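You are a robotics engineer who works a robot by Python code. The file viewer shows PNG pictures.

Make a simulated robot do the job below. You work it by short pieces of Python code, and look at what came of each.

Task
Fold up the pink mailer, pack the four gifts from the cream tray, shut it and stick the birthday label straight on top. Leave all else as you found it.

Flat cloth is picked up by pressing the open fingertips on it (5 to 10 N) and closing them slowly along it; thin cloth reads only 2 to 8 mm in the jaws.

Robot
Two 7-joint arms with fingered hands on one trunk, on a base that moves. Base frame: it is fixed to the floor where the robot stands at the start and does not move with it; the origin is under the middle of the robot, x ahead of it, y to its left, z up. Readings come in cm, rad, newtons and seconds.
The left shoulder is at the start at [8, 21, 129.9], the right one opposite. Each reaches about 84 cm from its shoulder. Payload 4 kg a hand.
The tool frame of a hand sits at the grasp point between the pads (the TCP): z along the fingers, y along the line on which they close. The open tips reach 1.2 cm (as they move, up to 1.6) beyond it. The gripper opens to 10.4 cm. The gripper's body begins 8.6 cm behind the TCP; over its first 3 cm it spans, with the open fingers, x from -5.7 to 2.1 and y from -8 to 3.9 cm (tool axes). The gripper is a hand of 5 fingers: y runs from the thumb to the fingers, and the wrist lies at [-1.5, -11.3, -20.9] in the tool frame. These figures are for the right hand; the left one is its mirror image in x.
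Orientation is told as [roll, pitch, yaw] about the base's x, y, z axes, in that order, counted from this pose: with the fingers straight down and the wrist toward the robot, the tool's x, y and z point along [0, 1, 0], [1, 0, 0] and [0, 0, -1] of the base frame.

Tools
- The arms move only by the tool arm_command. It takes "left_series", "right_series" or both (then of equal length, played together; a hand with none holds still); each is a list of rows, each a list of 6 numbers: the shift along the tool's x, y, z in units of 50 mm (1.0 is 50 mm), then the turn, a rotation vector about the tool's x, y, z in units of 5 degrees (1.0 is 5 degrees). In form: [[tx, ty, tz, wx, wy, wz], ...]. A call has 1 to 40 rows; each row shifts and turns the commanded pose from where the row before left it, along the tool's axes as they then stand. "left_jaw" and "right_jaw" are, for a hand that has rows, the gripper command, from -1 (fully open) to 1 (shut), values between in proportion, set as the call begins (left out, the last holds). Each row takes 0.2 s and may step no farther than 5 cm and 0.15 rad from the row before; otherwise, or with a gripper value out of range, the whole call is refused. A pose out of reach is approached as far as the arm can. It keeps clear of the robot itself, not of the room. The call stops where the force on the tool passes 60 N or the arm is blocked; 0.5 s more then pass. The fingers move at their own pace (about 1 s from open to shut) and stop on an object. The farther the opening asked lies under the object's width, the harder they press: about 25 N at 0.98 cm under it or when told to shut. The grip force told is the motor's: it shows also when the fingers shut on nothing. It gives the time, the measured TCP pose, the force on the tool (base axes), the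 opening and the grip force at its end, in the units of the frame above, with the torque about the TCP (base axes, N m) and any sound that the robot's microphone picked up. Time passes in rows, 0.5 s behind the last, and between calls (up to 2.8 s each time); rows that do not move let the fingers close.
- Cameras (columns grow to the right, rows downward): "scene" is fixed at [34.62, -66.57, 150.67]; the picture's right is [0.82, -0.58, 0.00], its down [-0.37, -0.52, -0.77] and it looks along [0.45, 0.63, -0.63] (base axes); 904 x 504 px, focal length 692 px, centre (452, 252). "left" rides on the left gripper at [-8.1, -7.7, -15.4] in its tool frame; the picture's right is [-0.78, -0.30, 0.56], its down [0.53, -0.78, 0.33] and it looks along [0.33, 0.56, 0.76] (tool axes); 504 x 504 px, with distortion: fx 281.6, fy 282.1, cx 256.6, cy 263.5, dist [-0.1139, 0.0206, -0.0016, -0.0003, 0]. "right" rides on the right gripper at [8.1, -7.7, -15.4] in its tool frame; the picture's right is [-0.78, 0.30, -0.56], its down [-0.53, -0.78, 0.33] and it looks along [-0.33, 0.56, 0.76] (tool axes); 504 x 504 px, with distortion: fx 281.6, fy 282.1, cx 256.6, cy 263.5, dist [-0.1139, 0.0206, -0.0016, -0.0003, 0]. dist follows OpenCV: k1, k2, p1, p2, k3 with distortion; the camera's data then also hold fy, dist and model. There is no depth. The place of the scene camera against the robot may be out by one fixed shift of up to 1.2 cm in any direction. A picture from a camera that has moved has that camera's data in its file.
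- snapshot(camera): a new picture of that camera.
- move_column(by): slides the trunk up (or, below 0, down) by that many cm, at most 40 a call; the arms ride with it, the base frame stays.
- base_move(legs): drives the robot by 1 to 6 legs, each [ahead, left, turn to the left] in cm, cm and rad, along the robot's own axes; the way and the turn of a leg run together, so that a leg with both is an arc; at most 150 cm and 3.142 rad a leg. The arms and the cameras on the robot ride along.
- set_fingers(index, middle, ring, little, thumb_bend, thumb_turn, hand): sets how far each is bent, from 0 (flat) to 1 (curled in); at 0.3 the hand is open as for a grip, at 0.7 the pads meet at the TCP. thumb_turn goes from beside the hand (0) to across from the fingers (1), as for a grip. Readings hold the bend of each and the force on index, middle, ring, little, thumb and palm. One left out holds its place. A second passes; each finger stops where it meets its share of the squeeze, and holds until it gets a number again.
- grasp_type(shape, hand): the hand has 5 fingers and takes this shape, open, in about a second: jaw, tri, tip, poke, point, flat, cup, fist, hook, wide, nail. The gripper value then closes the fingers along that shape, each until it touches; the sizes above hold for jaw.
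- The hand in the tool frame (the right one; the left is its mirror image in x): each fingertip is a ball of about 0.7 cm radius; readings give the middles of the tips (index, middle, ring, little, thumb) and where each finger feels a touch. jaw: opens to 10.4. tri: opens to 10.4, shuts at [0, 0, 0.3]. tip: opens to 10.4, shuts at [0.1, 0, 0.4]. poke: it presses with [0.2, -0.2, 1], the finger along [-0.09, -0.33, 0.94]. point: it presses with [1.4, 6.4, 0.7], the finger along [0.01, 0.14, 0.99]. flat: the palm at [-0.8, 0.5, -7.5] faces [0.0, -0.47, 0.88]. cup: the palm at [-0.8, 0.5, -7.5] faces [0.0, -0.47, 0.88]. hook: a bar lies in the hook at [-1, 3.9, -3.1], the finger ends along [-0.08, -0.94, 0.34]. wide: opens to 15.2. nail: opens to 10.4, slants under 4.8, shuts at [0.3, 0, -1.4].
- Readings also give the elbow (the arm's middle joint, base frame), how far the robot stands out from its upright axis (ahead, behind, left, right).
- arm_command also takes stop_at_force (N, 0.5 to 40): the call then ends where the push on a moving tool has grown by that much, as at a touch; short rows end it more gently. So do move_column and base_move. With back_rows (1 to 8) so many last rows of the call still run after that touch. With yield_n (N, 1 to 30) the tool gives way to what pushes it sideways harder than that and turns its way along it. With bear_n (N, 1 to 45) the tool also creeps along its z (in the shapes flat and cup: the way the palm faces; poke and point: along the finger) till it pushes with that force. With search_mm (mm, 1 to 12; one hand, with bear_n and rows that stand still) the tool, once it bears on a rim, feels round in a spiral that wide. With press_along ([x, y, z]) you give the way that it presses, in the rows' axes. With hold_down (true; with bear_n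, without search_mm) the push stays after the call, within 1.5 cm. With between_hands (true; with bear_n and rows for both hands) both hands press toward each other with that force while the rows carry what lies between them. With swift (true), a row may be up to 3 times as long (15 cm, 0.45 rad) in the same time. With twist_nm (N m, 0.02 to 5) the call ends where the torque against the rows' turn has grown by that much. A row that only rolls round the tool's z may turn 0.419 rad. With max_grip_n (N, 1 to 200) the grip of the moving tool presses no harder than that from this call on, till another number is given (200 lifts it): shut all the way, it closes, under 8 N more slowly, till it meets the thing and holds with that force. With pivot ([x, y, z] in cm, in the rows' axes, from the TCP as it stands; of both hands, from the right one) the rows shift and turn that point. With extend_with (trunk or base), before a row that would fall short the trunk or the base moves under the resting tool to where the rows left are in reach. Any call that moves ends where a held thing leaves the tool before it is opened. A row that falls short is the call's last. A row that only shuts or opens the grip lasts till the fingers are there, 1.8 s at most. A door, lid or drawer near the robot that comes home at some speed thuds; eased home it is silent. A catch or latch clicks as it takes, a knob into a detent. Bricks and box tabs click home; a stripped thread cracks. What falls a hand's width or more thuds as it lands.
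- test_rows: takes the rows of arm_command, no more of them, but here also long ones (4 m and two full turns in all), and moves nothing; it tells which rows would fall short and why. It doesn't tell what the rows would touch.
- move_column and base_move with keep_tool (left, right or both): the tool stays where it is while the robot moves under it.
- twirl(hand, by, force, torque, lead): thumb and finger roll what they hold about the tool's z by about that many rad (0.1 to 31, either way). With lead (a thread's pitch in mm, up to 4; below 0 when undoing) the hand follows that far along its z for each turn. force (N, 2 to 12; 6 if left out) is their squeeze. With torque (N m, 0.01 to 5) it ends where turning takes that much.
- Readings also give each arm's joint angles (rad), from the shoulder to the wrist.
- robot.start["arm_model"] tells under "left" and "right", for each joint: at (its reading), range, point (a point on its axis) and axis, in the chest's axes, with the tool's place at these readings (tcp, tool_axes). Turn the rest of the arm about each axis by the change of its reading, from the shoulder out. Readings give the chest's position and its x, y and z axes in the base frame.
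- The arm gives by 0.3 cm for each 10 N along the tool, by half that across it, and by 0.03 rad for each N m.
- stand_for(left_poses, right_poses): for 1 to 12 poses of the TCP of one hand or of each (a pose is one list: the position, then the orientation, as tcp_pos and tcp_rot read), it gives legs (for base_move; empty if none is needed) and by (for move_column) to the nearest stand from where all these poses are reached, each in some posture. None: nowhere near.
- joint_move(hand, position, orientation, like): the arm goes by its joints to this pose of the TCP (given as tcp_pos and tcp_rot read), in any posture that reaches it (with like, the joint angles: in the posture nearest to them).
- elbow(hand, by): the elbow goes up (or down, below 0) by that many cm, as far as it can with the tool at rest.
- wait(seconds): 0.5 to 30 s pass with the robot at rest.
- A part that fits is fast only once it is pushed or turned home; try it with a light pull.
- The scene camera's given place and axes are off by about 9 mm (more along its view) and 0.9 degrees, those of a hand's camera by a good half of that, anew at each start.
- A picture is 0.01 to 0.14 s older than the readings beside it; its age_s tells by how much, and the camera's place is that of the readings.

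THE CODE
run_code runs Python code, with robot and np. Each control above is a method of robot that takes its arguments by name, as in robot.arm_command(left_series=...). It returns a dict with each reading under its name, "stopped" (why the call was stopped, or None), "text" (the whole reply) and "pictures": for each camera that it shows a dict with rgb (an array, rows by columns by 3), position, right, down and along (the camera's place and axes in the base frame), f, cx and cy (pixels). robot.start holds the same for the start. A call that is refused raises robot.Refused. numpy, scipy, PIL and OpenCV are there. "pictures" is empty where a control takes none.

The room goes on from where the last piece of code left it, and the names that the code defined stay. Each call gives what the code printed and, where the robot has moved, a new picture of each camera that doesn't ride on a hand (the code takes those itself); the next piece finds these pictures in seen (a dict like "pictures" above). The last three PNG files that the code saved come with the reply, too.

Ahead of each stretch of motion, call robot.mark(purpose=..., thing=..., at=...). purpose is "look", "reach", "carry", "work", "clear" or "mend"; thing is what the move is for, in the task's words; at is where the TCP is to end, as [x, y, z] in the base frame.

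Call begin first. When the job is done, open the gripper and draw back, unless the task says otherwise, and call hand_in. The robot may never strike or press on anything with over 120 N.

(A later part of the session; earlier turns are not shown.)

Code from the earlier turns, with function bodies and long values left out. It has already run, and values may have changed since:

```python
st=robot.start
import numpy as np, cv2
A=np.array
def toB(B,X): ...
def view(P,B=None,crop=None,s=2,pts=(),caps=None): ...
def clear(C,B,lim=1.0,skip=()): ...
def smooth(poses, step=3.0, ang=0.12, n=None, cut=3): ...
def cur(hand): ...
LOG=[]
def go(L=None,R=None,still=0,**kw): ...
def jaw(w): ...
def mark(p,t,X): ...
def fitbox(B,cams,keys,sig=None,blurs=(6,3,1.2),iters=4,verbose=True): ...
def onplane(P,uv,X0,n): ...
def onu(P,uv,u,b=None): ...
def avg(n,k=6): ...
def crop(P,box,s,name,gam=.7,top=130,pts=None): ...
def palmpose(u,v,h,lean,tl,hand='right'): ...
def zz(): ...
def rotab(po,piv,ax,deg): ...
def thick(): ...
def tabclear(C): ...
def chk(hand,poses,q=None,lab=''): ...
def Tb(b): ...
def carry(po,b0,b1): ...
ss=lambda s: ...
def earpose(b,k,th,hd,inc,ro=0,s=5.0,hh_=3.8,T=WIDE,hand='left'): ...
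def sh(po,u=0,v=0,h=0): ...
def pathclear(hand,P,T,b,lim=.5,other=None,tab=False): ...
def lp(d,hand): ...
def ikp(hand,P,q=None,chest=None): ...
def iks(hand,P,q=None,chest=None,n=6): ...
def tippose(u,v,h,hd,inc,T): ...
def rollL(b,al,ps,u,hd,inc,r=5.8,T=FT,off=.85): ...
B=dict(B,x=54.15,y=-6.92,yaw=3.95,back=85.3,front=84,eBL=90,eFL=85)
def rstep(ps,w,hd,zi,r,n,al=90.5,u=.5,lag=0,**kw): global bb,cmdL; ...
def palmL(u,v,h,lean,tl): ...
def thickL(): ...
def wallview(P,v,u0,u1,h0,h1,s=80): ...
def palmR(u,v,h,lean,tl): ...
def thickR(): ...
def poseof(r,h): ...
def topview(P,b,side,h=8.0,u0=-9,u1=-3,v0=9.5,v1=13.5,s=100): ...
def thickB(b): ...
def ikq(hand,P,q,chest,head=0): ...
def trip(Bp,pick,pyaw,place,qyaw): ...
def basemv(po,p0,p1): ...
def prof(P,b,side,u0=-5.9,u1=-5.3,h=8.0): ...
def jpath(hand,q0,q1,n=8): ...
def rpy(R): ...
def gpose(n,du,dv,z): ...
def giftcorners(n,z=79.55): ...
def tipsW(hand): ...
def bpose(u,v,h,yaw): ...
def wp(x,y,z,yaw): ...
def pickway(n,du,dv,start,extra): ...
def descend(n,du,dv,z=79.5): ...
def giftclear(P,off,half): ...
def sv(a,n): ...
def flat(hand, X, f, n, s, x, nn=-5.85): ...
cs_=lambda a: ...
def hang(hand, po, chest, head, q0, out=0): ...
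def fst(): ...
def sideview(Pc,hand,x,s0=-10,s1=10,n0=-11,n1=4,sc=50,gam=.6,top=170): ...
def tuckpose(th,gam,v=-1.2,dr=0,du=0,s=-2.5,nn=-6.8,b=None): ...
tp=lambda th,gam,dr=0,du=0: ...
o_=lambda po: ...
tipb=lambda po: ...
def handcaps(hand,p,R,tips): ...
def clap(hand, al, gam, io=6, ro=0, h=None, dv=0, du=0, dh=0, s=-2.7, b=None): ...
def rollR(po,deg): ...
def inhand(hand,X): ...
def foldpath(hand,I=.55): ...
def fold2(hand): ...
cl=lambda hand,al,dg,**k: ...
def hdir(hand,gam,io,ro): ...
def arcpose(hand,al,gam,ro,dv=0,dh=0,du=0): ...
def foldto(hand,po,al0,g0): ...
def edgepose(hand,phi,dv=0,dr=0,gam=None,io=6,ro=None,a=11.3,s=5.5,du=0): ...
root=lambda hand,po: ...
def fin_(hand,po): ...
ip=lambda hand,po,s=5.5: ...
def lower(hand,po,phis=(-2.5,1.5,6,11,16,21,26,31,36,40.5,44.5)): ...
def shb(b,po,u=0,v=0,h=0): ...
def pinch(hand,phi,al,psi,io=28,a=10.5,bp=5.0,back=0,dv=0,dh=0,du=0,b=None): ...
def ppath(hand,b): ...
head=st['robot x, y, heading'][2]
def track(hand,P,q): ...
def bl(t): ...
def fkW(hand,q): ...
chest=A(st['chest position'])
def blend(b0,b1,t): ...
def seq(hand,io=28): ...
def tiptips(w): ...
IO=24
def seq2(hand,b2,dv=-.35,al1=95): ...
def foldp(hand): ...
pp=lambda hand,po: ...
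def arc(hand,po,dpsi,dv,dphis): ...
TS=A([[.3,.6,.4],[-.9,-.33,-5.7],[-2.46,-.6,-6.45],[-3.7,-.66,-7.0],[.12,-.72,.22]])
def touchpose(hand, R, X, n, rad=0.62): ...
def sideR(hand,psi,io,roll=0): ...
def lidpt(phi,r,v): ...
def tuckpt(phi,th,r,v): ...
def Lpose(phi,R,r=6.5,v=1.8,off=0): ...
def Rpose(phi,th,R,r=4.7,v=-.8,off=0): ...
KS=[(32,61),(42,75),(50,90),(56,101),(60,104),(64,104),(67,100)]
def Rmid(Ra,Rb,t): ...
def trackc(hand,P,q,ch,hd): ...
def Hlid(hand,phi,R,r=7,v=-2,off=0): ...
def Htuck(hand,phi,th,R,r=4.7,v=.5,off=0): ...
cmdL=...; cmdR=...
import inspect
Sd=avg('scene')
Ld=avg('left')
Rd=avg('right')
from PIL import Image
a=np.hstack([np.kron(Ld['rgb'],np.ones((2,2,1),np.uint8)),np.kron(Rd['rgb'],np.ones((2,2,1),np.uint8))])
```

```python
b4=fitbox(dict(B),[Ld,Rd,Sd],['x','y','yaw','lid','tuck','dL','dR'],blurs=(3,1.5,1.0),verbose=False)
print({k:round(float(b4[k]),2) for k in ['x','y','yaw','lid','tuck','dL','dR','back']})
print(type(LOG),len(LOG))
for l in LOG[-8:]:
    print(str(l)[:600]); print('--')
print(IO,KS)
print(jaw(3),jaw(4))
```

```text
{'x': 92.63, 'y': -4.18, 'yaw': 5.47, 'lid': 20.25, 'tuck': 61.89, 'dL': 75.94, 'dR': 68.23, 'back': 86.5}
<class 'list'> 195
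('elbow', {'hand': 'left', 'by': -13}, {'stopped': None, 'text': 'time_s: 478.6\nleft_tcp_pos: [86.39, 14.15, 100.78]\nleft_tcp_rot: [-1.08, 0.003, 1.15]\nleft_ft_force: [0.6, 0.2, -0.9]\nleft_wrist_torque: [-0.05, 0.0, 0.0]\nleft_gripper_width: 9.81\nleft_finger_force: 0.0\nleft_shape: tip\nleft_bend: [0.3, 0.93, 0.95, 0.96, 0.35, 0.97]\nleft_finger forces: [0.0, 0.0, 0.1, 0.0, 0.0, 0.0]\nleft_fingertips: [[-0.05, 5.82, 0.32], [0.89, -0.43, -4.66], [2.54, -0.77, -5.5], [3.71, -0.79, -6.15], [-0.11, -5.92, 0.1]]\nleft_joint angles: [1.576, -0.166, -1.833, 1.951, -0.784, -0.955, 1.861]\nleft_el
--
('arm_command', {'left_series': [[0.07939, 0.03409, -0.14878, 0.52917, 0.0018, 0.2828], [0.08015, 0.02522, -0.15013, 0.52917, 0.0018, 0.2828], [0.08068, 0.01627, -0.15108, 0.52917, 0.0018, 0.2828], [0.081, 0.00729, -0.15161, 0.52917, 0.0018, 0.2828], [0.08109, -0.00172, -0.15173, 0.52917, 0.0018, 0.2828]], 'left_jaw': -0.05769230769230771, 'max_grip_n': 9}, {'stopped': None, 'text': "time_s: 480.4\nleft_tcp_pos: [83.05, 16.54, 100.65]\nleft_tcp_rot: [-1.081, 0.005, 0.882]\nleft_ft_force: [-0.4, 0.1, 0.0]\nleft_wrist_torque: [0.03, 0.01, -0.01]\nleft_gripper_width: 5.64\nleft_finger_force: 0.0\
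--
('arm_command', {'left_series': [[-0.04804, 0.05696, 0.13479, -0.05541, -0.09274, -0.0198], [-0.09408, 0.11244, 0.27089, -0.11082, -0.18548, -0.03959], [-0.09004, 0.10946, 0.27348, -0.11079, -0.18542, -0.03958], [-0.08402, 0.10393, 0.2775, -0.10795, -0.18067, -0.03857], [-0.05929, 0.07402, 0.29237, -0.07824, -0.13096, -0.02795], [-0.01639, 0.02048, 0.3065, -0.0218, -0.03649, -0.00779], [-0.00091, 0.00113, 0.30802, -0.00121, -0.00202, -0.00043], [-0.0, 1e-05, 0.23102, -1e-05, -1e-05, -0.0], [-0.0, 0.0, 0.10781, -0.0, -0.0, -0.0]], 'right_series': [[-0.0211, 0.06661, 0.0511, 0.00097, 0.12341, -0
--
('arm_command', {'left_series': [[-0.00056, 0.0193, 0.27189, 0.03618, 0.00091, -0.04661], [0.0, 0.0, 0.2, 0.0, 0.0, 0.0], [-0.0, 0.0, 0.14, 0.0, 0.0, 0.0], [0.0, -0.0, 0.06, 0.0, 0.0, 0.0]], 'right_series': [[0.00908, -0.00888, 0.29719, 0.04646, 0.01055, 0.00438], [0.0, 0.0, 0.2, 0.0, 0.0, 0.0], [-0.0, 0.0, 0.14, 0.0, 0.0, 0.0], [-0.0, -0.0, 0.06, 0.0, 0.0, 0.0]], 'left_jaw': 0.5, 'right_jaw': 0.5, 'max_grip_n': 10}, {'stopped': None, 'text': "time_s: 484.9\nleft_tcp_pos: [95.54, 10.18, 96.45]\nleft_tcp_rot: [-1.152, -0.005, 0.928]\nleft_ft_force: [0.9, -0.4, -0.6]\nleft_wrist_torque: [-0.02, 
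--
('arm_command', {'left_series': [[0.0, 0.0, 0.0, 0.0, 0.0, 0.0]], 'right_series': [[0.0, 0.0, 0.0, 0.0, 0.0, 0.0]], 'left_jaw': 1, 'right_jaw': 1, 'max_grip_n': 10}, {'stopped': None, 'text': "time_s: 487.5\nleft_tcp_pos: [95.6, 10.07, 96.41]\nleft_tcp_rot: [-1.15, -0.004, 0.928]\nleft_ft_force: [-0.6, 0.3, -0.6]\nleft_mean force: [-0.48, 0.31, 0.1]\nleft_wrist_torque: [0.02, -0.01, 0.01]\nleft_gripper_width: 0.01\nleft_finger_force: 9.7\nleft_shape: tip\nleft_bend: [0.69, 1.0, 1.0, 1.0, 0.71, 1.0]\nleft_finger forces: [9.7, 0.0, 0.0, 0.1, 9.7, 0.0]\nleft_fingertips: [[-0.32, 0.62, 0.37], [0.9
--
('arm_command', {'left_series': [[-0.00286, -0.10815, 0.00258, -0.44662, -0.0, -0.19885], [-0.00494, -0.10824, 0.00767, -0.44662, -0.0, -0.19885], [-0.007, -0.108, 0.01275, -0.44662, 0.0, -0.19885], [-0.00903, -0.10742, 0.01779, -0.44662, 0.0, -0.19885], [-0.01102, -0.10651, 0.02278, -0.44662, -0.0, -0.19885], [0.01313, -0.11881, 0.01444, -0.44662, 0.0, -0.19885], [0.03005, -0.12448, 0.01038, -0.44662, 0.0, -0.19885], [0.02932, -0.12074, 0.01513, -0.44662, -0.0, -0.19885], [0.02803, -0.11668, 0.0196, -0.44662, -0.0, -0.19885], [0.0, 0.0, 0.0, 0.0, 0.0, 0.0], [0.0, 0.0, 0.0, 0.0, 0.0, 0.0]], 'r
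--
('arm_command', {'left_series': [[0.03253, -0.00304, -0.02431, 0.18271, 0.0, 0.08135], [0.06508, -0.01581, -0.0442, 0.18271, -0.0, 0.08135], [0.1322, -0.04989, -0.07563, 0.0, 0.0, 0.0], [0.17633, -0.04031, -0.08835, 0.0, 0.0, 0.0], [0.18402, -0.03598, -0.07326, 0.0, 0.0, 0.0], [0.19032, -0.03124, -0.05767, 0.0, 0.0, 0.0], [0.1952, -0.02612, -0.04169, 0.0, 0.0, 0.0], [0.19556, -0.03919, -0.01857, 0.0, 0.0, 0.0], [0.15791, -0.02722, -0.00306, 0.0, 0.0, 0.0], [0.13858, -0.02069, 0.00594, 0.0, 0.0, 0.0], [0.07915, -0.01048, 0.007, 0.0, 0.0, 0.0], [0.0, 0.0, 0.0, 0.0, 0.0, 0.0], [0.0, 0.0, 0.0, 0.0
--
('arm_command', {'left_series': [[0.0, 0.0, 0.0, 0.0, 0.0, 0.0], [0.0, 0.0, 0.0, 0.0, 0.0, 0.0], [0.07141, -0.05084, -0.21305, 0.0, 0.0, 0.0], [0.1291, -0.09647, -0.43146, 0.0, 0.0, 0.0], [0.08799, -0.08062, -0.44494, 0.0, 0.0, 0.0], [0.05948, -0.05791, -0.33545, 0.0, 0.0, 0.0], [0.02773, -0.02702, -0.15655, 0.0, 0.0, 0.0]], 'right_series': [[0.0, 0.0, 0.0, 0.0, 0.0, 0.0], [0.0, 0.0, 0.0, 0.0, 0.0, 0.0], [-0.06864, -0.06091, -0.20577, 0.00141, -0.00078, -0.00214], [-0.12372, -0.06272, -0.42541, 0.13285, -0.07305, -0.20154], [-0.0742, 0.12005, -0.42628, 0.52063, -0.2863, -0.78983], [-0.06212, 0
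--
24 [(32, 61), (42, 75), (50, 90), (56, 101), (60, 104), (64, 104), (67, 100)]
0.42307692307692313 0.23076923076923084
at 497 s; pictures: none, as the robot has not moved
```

```python
B.update(x=92.63,y=-4.17,yaw=5.4,lid=20.2,tuck=62,dL=76,dR=68)
phi0=B['lid']-3.5
cmdL=cur('left'); cmdR=cur('right')
qL=A(st['left_joint angles']); qR=A(st['right_joint angles'])
print(qL,qR,chest,head)
def appr(hand,c0,al,psi):
    return smooth([c0,pinch(hand,phi0,al,psi,IO,back=7),pinch(hand,phi0,al,psi,IO,back=3.2)],n=7)
for hand,c0,al,psi,q in (('left',cmdL,76,22,qL),('right',cmdR,68,24,qR)):
    for bk in (7,3,0):
        po=pinch(hand,phi0,al,psi,IO,back=bk); print(hand,bk,np.round(po[0],1),np.round(toB(B,po[0]),1))
    P=appr(hand,c0,al,psi)+[pinch(hand,phi0,al,psi,IO,back=bk) for bk in (2,1,0)]
    print(pathclear(hand,P,tiptips(3.6),B,1.2))
    Qs,E,e=track(hand,P,q); print(np.round(Qs[[0,3,-1]],2),np.round(E[-1],1),e)
```

```text
[ 0.6  -0.1  -1.32  1.63 -1.29 -1.2   2.7 ] [-0.08 -0.14  0.08  1.74  0.03 -0.34  1.15] [ 31.52   1.45 125.15] -0.054
left 7 [85.2  9.4 97.5] [-6.1 14.2 19.3]
left 3 [88.7  8.3 95.8] [-2.7 12.8 17.7]
left 0 [91.4  7.5 94.6] [-0.2 11.8 16.5]
{}
[[ 0.48  0.11 -1.44  1.59 -1.11 -1.38  2.77]
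 [ 0.48  0.29 -1.46  1.67 -0.93 -1.45  2.7 ]
 [ 0.19  0.49 -1.15  1.41 -0.77 -1.37  2.75]] [52.2 26.8 98.4] 0.028478539260637963
right 7 [ 88.3 -19.7  97.5] [ -5.8 -15.   19.4]
right 3 [ 91.5 -17.9  95.9] [ -2.5 -13.6  17.8]
right 0 [ 93.8 -16.5  94.7] [  0.  -12.4  16.5]
{}
[[-0.07 -0.18  0.13  1.76  0.07 -0.33  1.12]
 [ 0.03 -0.08 -0.    1.81 -0.19 -0.49  1.46]
 [-0.04  0.15 -0.07  1.57 -0.51 -0.56  1.86]] [ 41.9 -19.6  95.2] 0.027326381786488923
at 497 s; pictures: none, as the robot has not moved
```

```python
def appr2(hand,c0,al,psi):
    return smooth([c0,pinch(hand,phi0,al,psi,IO,back=7),pinch(hand,phi0,al,psi,IO,back=2.4)],n=7)+[pinch(hand,phi0,al,psi,IO,back=bk) for bk in (1.2,.4,0)]
PL=appr2('left',cmdL,76,22); PR=appr2('right',cmdR,68,24)
print(len(PL),len(PR),[round(np.linalg.norm(PL[i+1][0]-PL[i][0]),1) for i in range(len(PL)-1)])
mark('reach','dust flaps of the pink mailer',PL[-1][0])
r=go(L=PL,R=PR,left_jaw=jaw(3.4),right_jaw=jaw(3.4),max_grip_n=10)
Le=avg('left',4);Re=avg('right',4)
sv(view(Le,B,None,2),'l.png'); sv(view(Re,B,None,2),'r.png')
print(st['left_joint angles'],st['right_joint angles'])
```

```text
11 11 [np.float64(1.1), np.float64(2.2), np.float64(2.2), np.float64(2.2), np.float64(2.1), np.float64(1.6), np.float64(0.8), np.float64(1.2), np.float64(0.8), np.float64(0.4)]
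t 499.6 stopped: None
  left p [91.29, 7.46, 94.63] rpy [-65.9  -0.1  73.6] F [0.2, 0.2, 0.7] w 3.37 ff [0.1, 0.1, 0.0, 0.1, 0.1, 0.0] elb [51.74, 26.64, 97.9] q [ 0.3   0.45 -1.18  1.47 -0.8  -1.38  2.73]
  right p [93.67, -16.84, 94.64] rpy [ 65.8   0.2 -60.7] F [0.2, -0.3, 1.0] w 3.38 ff [0.0, 0.1, 0.1, 0.0, 0.0, 0.1] elb [41.7, -19.8, 95.06] q [-0.11  0.18 -0.05  1.55 -0.52 -0.57  1.86]
  > left joints allow a turn about the tool's z of: [4.014, -3.84]
  > right joints allow a turn about the tool's z of: [3.665, -5.76]
  err left [-0.06 -0.06  0.01] 0.2
  err right [-0.17 -0.29 -0.05] 0.3
[0.295, 0.449, -1.182, 1.473, -0.803, -1.375, 2.728] [-0.113, 0.185, -0.052, 1.546, -0.518, -0.569, 1.864]
at 500 s; pictures: scene, l.png, r.png
```

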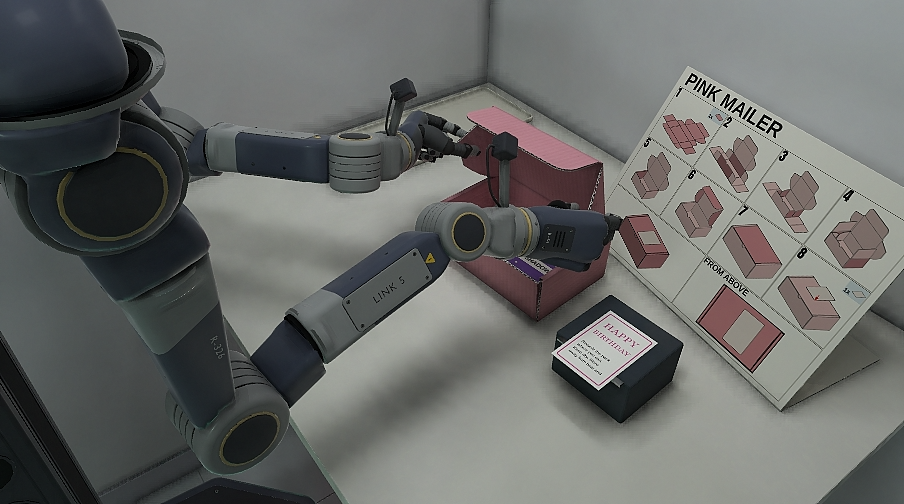

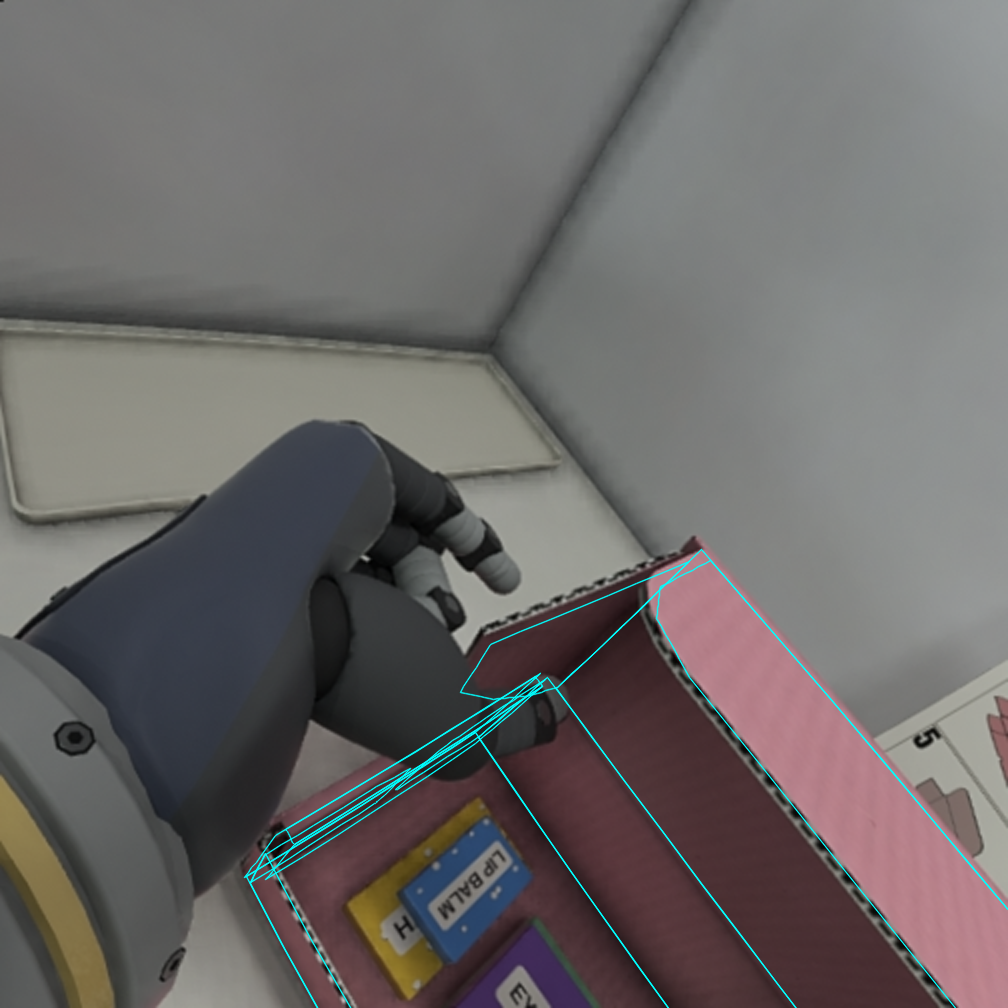

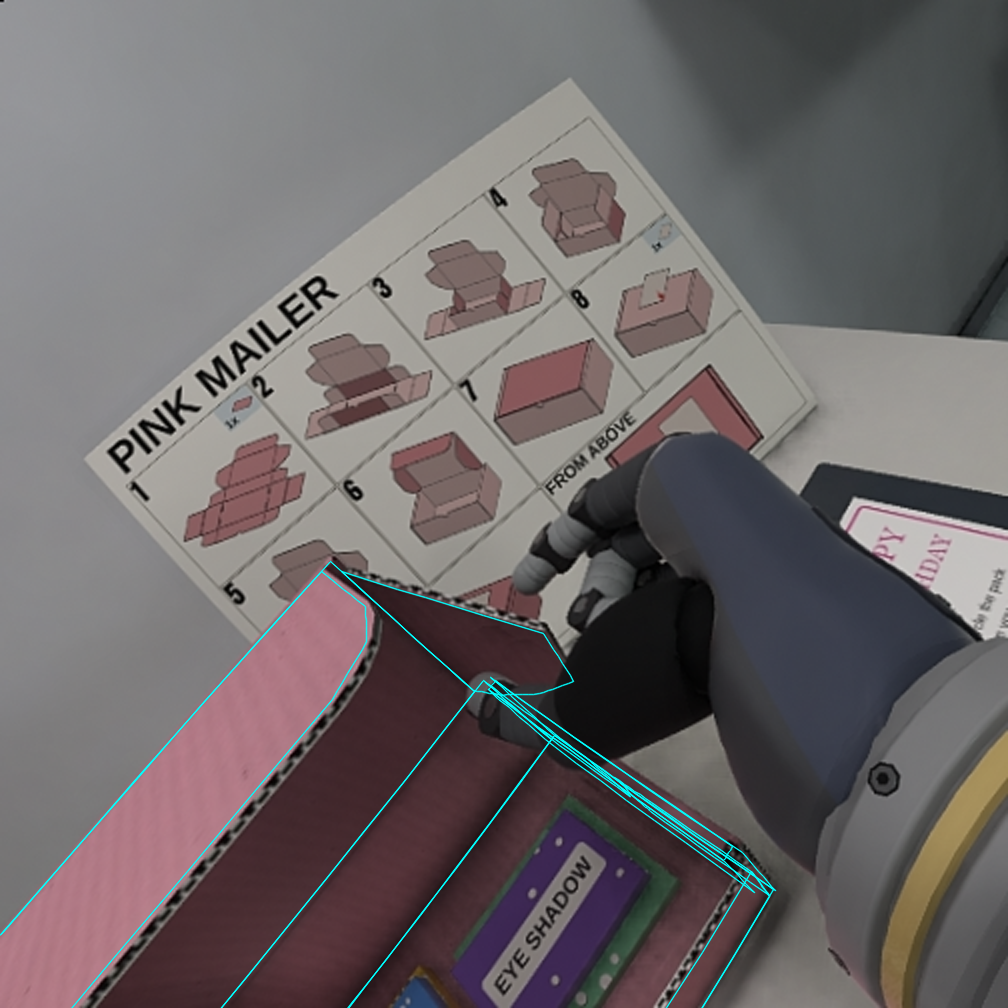

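```python
mark('work','dust flaps of the pink mailer',cmdL[0])
r=go(L=[cmdL,cmdL],R=[cmdR,cmdR],left_jaw=1,right_jaw=1,max_grip_n=10)
Le=avg('left',4);Re=avg('right',4);Se=avg('scene',3)
b5=fitbox(dict(B),[Le,Re,Se],['x','y','yaw','lid','tuck','dL','dR'],blurs=(3,1.5,1.0),verbose=False)
print({k:round(float(b5[k]),2) for k in ['x','y','yaw','lid','tuck','dL','dR','back']})
sv(view(Le,b5,None,2),'l.png'); sv(view(Re,b5,None,2),'r.png')
print(pp('left',cur('left')),pp('right',cur('right')))
```

```text
t 501.9 stopped: None
  left p [91.25, 7.68, 94.6] rpy [-65.8   0.   73.7] F [-0.7, 1.6, -0.2] w 0.01 ff [10.7, 0.0, 0.1, 0.1, 9.1, 0.1] elb [51.92, 26.67, 97.71] q [ 0.3   0.45 -1.18  1.47 -0.8  -1.38  2.73]
  right p [93.66, -16.89, 94.65] rpy [ 65.8   0.2 -60.8] F [0.1, 0.0, 0.6] w 0.0 ff [10.3, 0.0, 0.0, 0.1, 9.5, 0.0] elb [41.7, -19.8, 95.06] q [-0.11  0.18 -0.05  1.55 -0.52 -0.57  1.86]
  > left_mean force: [-0.15, 0.57, -0.05]
  > left_touch: [[-0.52, 0.01, 0.5], -, -, -, [-0.22, -0.31, 0.21]]
  > right_mean force: [-0.19, -0.16, 0.01]
  > right_touch: [[0.08, 0.02, 0.51], -, -, -, [0.14, -0.28, 0.19]]
  > left joints allow a turn about the tool's z of: [4.014, -3.84]
  > right joints allow a turn about the tool's z of: [3.665, -5.76]
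  err left [10.94  1.57  3.41] 0.7
  err right [9.2  1.82 3.33] 12.8
{'x': 92.51, 'y': -4.32, 'yaw': 5.6, 'lid': 19.0, 'tuck': 60.78, 'dL': 74.1, 'dR': 69.93, 'back': 86.5}
[ 0.12 11.78 16.38] [  0.2  -12.6   16.43]
at 502 s; pictures: scene, l.png, r.png
```

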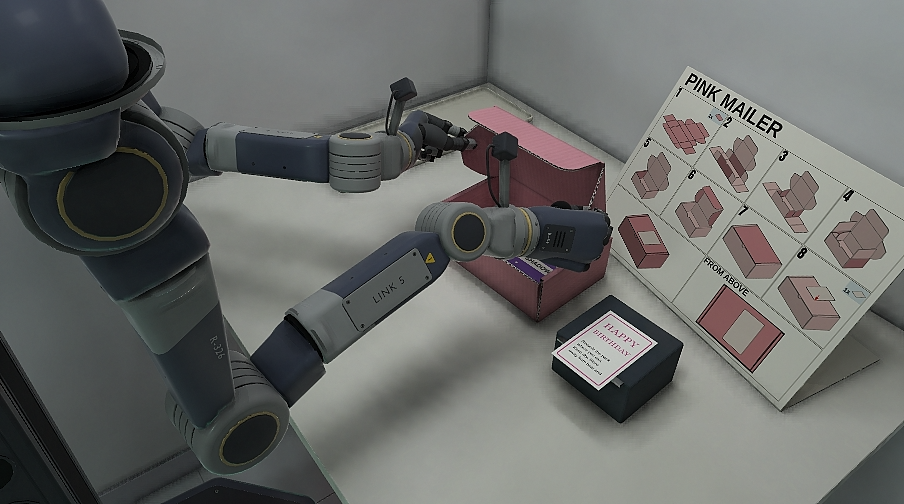

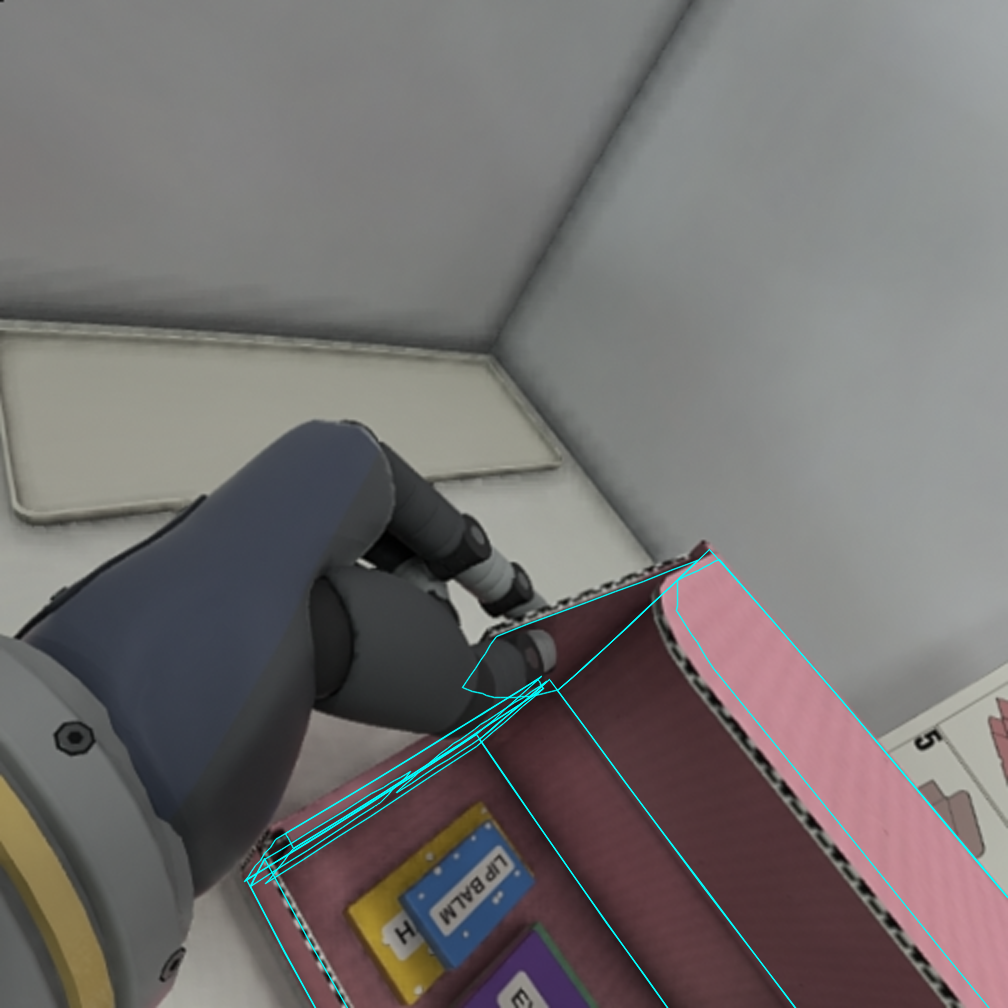

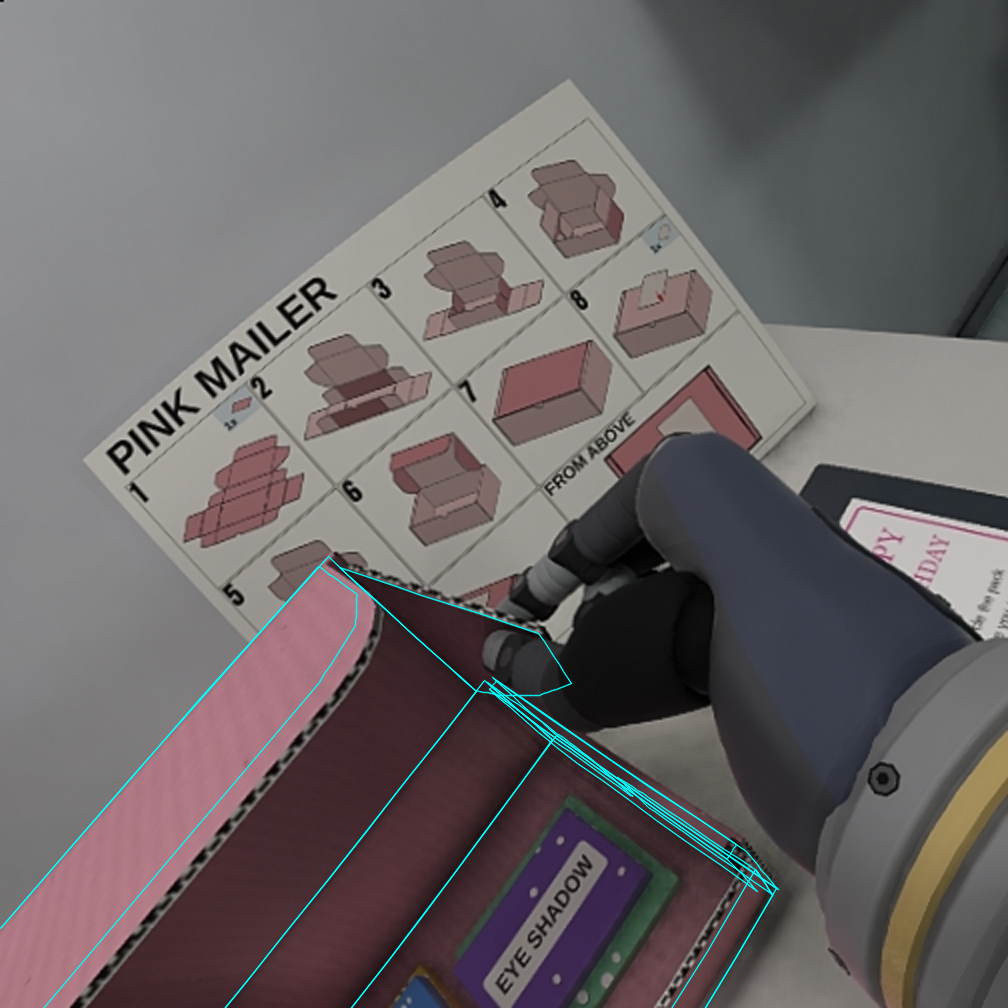

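```python
cmdL=PL[-1]; cmdR=PR[-1]
B.update(x=92.6,y=-4.32,yaw=5.5)
def turnf(hand,c0,al0,psi,n=5,phi=16.0):
    P=[c0]
    for i in range(1,n+1):
        t=i/n; P.append(pinch(hand,phi,al0+(95-al0)*t,psi,IO,dv=-.3*t))
    return P
PL=turnf('left',cmdL,75,22); PR=turnf('right',cmdR,69,24)
for P,h in ((PL,'left'),(PR,'right')): print([np.round(pp(h,p),2) for p in P])
mark('work','dust flaps of the pink mailer',PL[-1][0])
r=go(L=PL,R=PR,max_grip_n=10); cmdL=PL[-1]; cmdR=PR[-1]
Le=avg('left',4);Re=avg('right',4);Se=avg('scene',3)
b5=fitbox(dict(B,dL=94,dR=94,lid=19.5),[Le,Re,Se],['x','y','yaw','lid','dL','dR'],blurs=(3,1.5,1.0),verbose=False)
print({k:round(float(b5[k]),2) for k in ['x','y','yaw','lid','tuck','dL','dR','back']})
sv(view(Le,b5,None,2),'l.png'); sv(view(Re,b5,None,2),'r.png')
print(pp('left',cur('left')),pp('right',cur('right')))
```

```text
[array([ 0.27, 11.76, 16.4 ]), array([ 0.26, 11.29, 16.48]), array([ 0.21, 10.89, 16.47]), array([ 0.18, 10.48, 16.46]), array([ 0.17, 10.07, 16.46]), array([ 0.19,  9.66, 16.46])]
[array([  0.44, -12.13,  16.46]), array([  0.35, -11.7 ,  16.51]), array([  0.25, -11.2 ,  16.48]), array([  0.19, -10.69,  16.46]), array([  0.17, -10.18,  16.46]), array([ 0.19, -9.66, 16.46])]
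t 503.4 stopped: None
  left p [91.23, 5.69, 94.66] rpy [-65.9  -0.3  74. ] F [-1.5, 4.3, 2.2] w 0.01 ff [15.2, 0.0, 0.0, 0.0, 10.8, 0.0] elb [53.2, 25.77, 98.19] q [ 0.2   0.49 -1.15  1.43 -0.78 -1.43  2.76]
  right p [93.38, -14.73, 94.61] rpy [ 65.7   0.1 -61.4] F [0.0, -5.0, -1.0] w 0.0 ff [17.3, 0.1, 0.0, 0.1, 12.1, 0.0] elb [41.58, -19.58, 95.28] q [-0.18  0.18 -0.06  1.54 -0.64 -0.62  1.99]
  > left_touch: [[-0.28, 0.21, 0.52], -, -, -, [-0.07, -0.6, -0.44]]
  > right_touch: [[0.23, 0.22, 0.59], -, -, -, [0.09, -0.85, -0.73]]
  > left joints allow a turn about the tool's z of: [4.014, -3.84]
  > right joints allow a turn about the tool's z of: [3.665, -0.524]
  err left [-0.24  0.26 -0.02] 0.6
  err right [ 0.02 -0.61 -0.07] 0.9
{'x': 92.52, 'y': -4.75, 'yaw': 6.33, 'lid': 18.44, 'tuck': 62.0, 'dL': 88.56, 'dR': 97.12, 'back': 86.5}
[-0.03  9.95 16.44] [  0.15 -10.28  16.39]
at 503 s; pictures: scene, l.png, r.png
```

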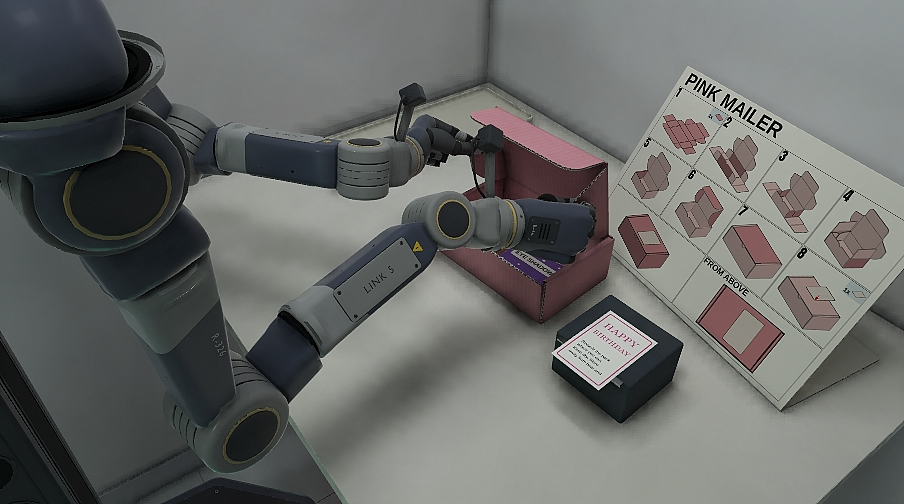

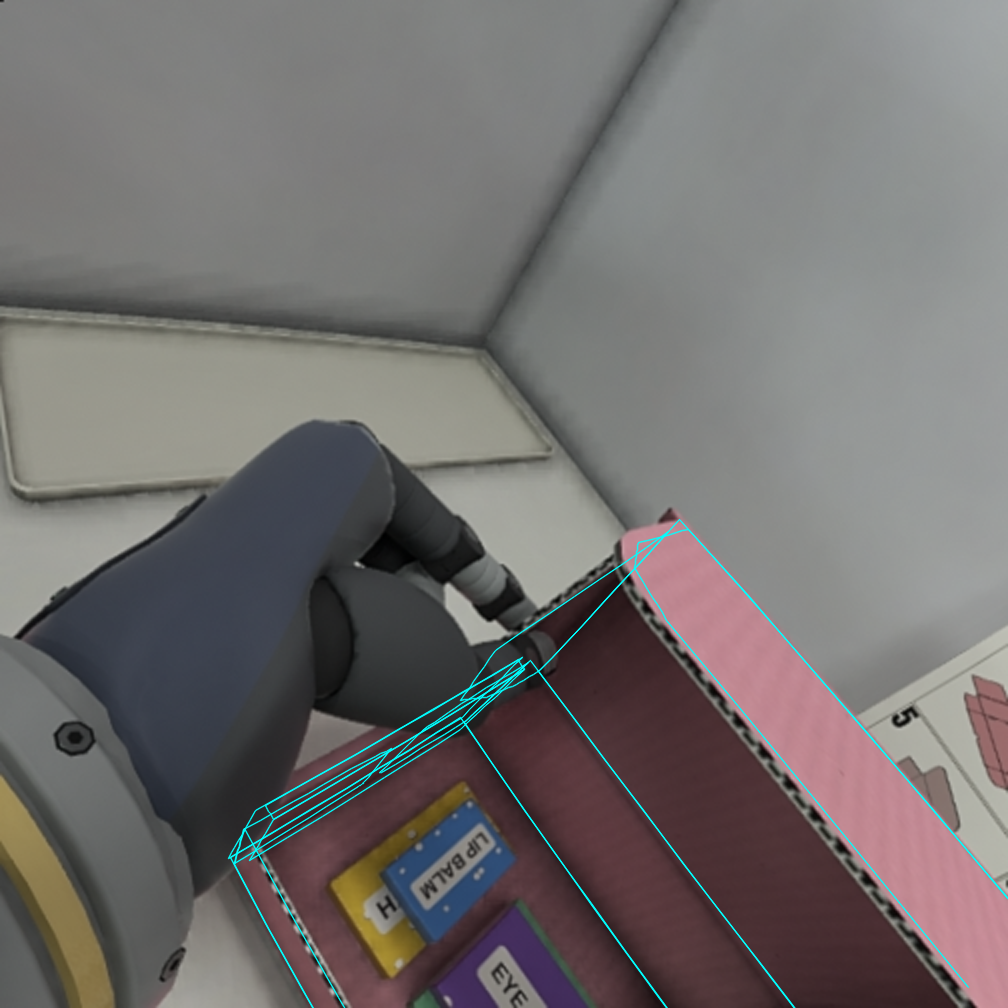

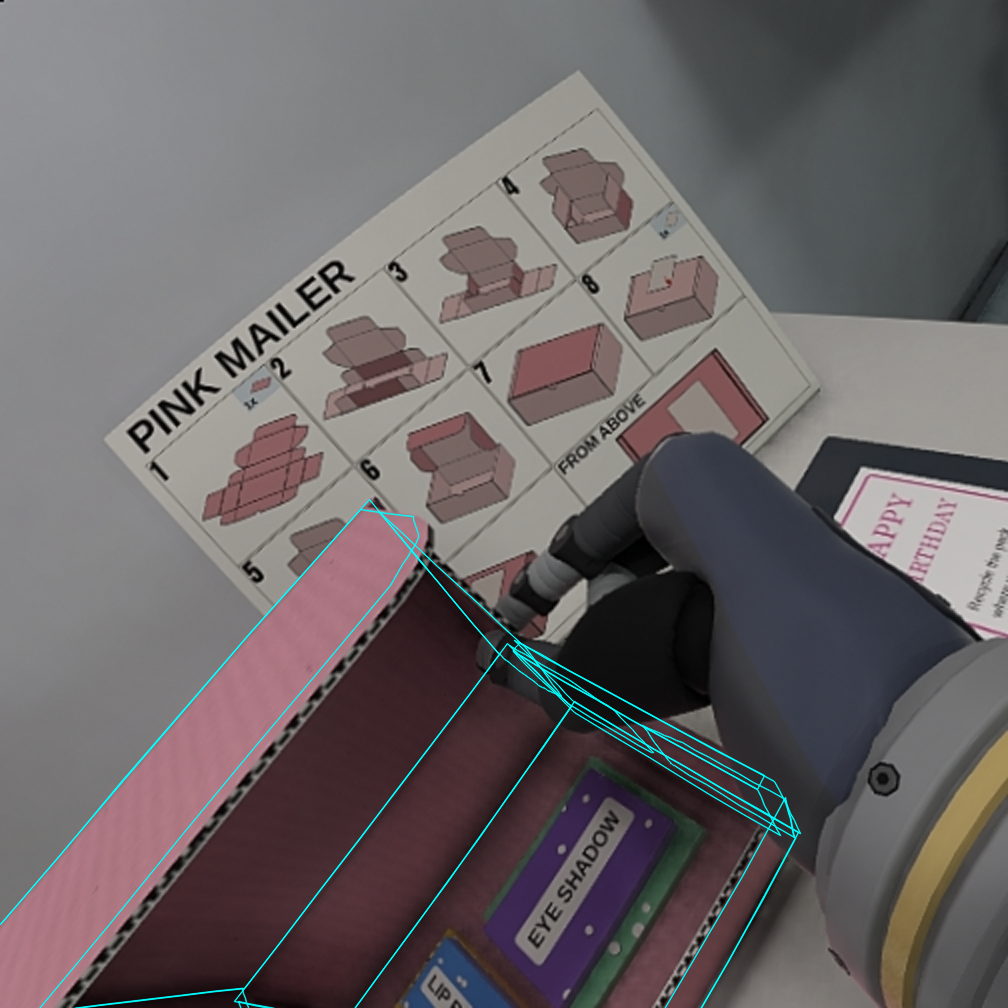

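```python
B.update(x=92.52,y=-4.72,yaw=6.25,lid=19,dL=90,dR=96)
dph=[1.5,4,8,12.5,17,21,24.5,26.5,27.5]
PL=arc('left',cmdL,0,-.25,dph); PR=arc('right',cmdR,0,.1,dph)
print(pp('left',PL[-1]),pp('right',PR[-1]))
b43=dict(B,lid=46.5,dL=92,dR=92)
for h,P in (('left',PL),('right',PR)):
    print(h,[(k,c,round(d,2)) for k,c,d in clear(handcaps(h,*P[-1],TS),b43,1.0)])
    Qs,E,e=track(h,P,A(st[h+'_joint angles'])); print(np.round(Qs[-1],2),np.round(E[-1],1),e)
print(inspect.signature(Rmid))
```

```text
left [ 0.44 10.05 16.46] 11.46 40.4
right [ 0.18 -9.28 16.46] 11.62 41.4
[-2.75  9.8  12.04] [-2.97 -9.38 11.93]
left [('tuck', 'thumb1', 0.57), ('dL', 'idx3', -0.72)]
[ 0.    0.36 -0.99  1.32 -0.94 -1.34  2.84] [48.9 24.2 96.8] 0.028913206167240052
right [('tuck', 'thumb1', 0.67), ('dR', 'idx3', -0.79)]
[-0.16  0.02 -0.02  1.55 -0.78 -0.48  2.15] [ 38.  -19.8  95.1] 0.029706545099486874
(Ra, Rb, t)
at 503 s; pictures: none, as the robot has not moved
```

```python
mark('work','lid of the pink mailer',PL[-1][0])
r=go(L=PL,R=PR,max_grip_n=10,stop_at_force=12)
if r['stopped'] is None: cmdL=PL[-1]; cmdR=PR[-1]
Le=avg('left',4);Re=avg('right',4);Se=avg('scene',3)
b5=fitbox(dict(B,dL=92,dR=94,lid=45.5),[Le,Re,Se],['x','y','yaw','lid','tuck'],blurs=(3,1.5,1.0),verbose=False)
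print({k:round(float(b5[k]),2) for k in ['x','y','yaw','lid','tuck','dL','dR','back']})
sv(view(Le,b5,None,2),'l.png'); sv(view(Re,b5,None,2),'r.png'); sv(crop(Se,(400,80,700,350),3,'s.png') if False else view(Se,b5,(400,80,700,350),3),'s.png')
print(pp('left',cur('left')),pp('right',cur('right')))
```

```text
t 506.3 stopped: None
  left p [88.22, 5.02, 90.54] rpy [-66.3  -0.1  74.1] F [0.5, 3.8, 1.0] w 0.01 ff [14.8, 0.0, 0.1, 0.1, 11.4, 0.0] elb [50.79, 25.55, 97.18] q [ 0.22  0.39 -1.22  1.38 -0.88 -1.42  2.88]
  right p [90.15, -15.04, 90.37] rpy [ 66.2   0.2 -61.1] F [1.1, -3.4, 2.0] w 0.0 ff [14.5, 0.1, 0.0, 0.1, 11.0, 0.0] elb [37.7, -20.24, 95.11] q [-0.19  0.06 -0.05  1.53 -0.8  -0.5   2.17]
  > left_touch: [[-0.36, 0.2, 0.63], -, -, -, [-0.06, -0.72, -0.58]]
  > right_touch: [[0.36, 0.29, 0.59], -, -, -, [0.01, -0.81, -0.45]]
  > left joints allow a turn about the tool's z of: [6.283, -3.84]
  > right joints allow a turn about the tool's z of: [3.84, -0.175]
  err left [-0.11  0.18  0.28] 0.7
  err right [-0.08 -0.48  0.22] 0.7
{'x': 92.3, 'y': -4.78, 'yaw': 5.96, 'lid': 43.7, 'tuck': 59.89, 'dL': 92.0, 'dR': 94.0, 'back': 86.5}
[-2.84 10.   12.32] [-3.1  -9.84 12.15]
at 506 s; pictures: scene, l.png, r.png, s.png
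```

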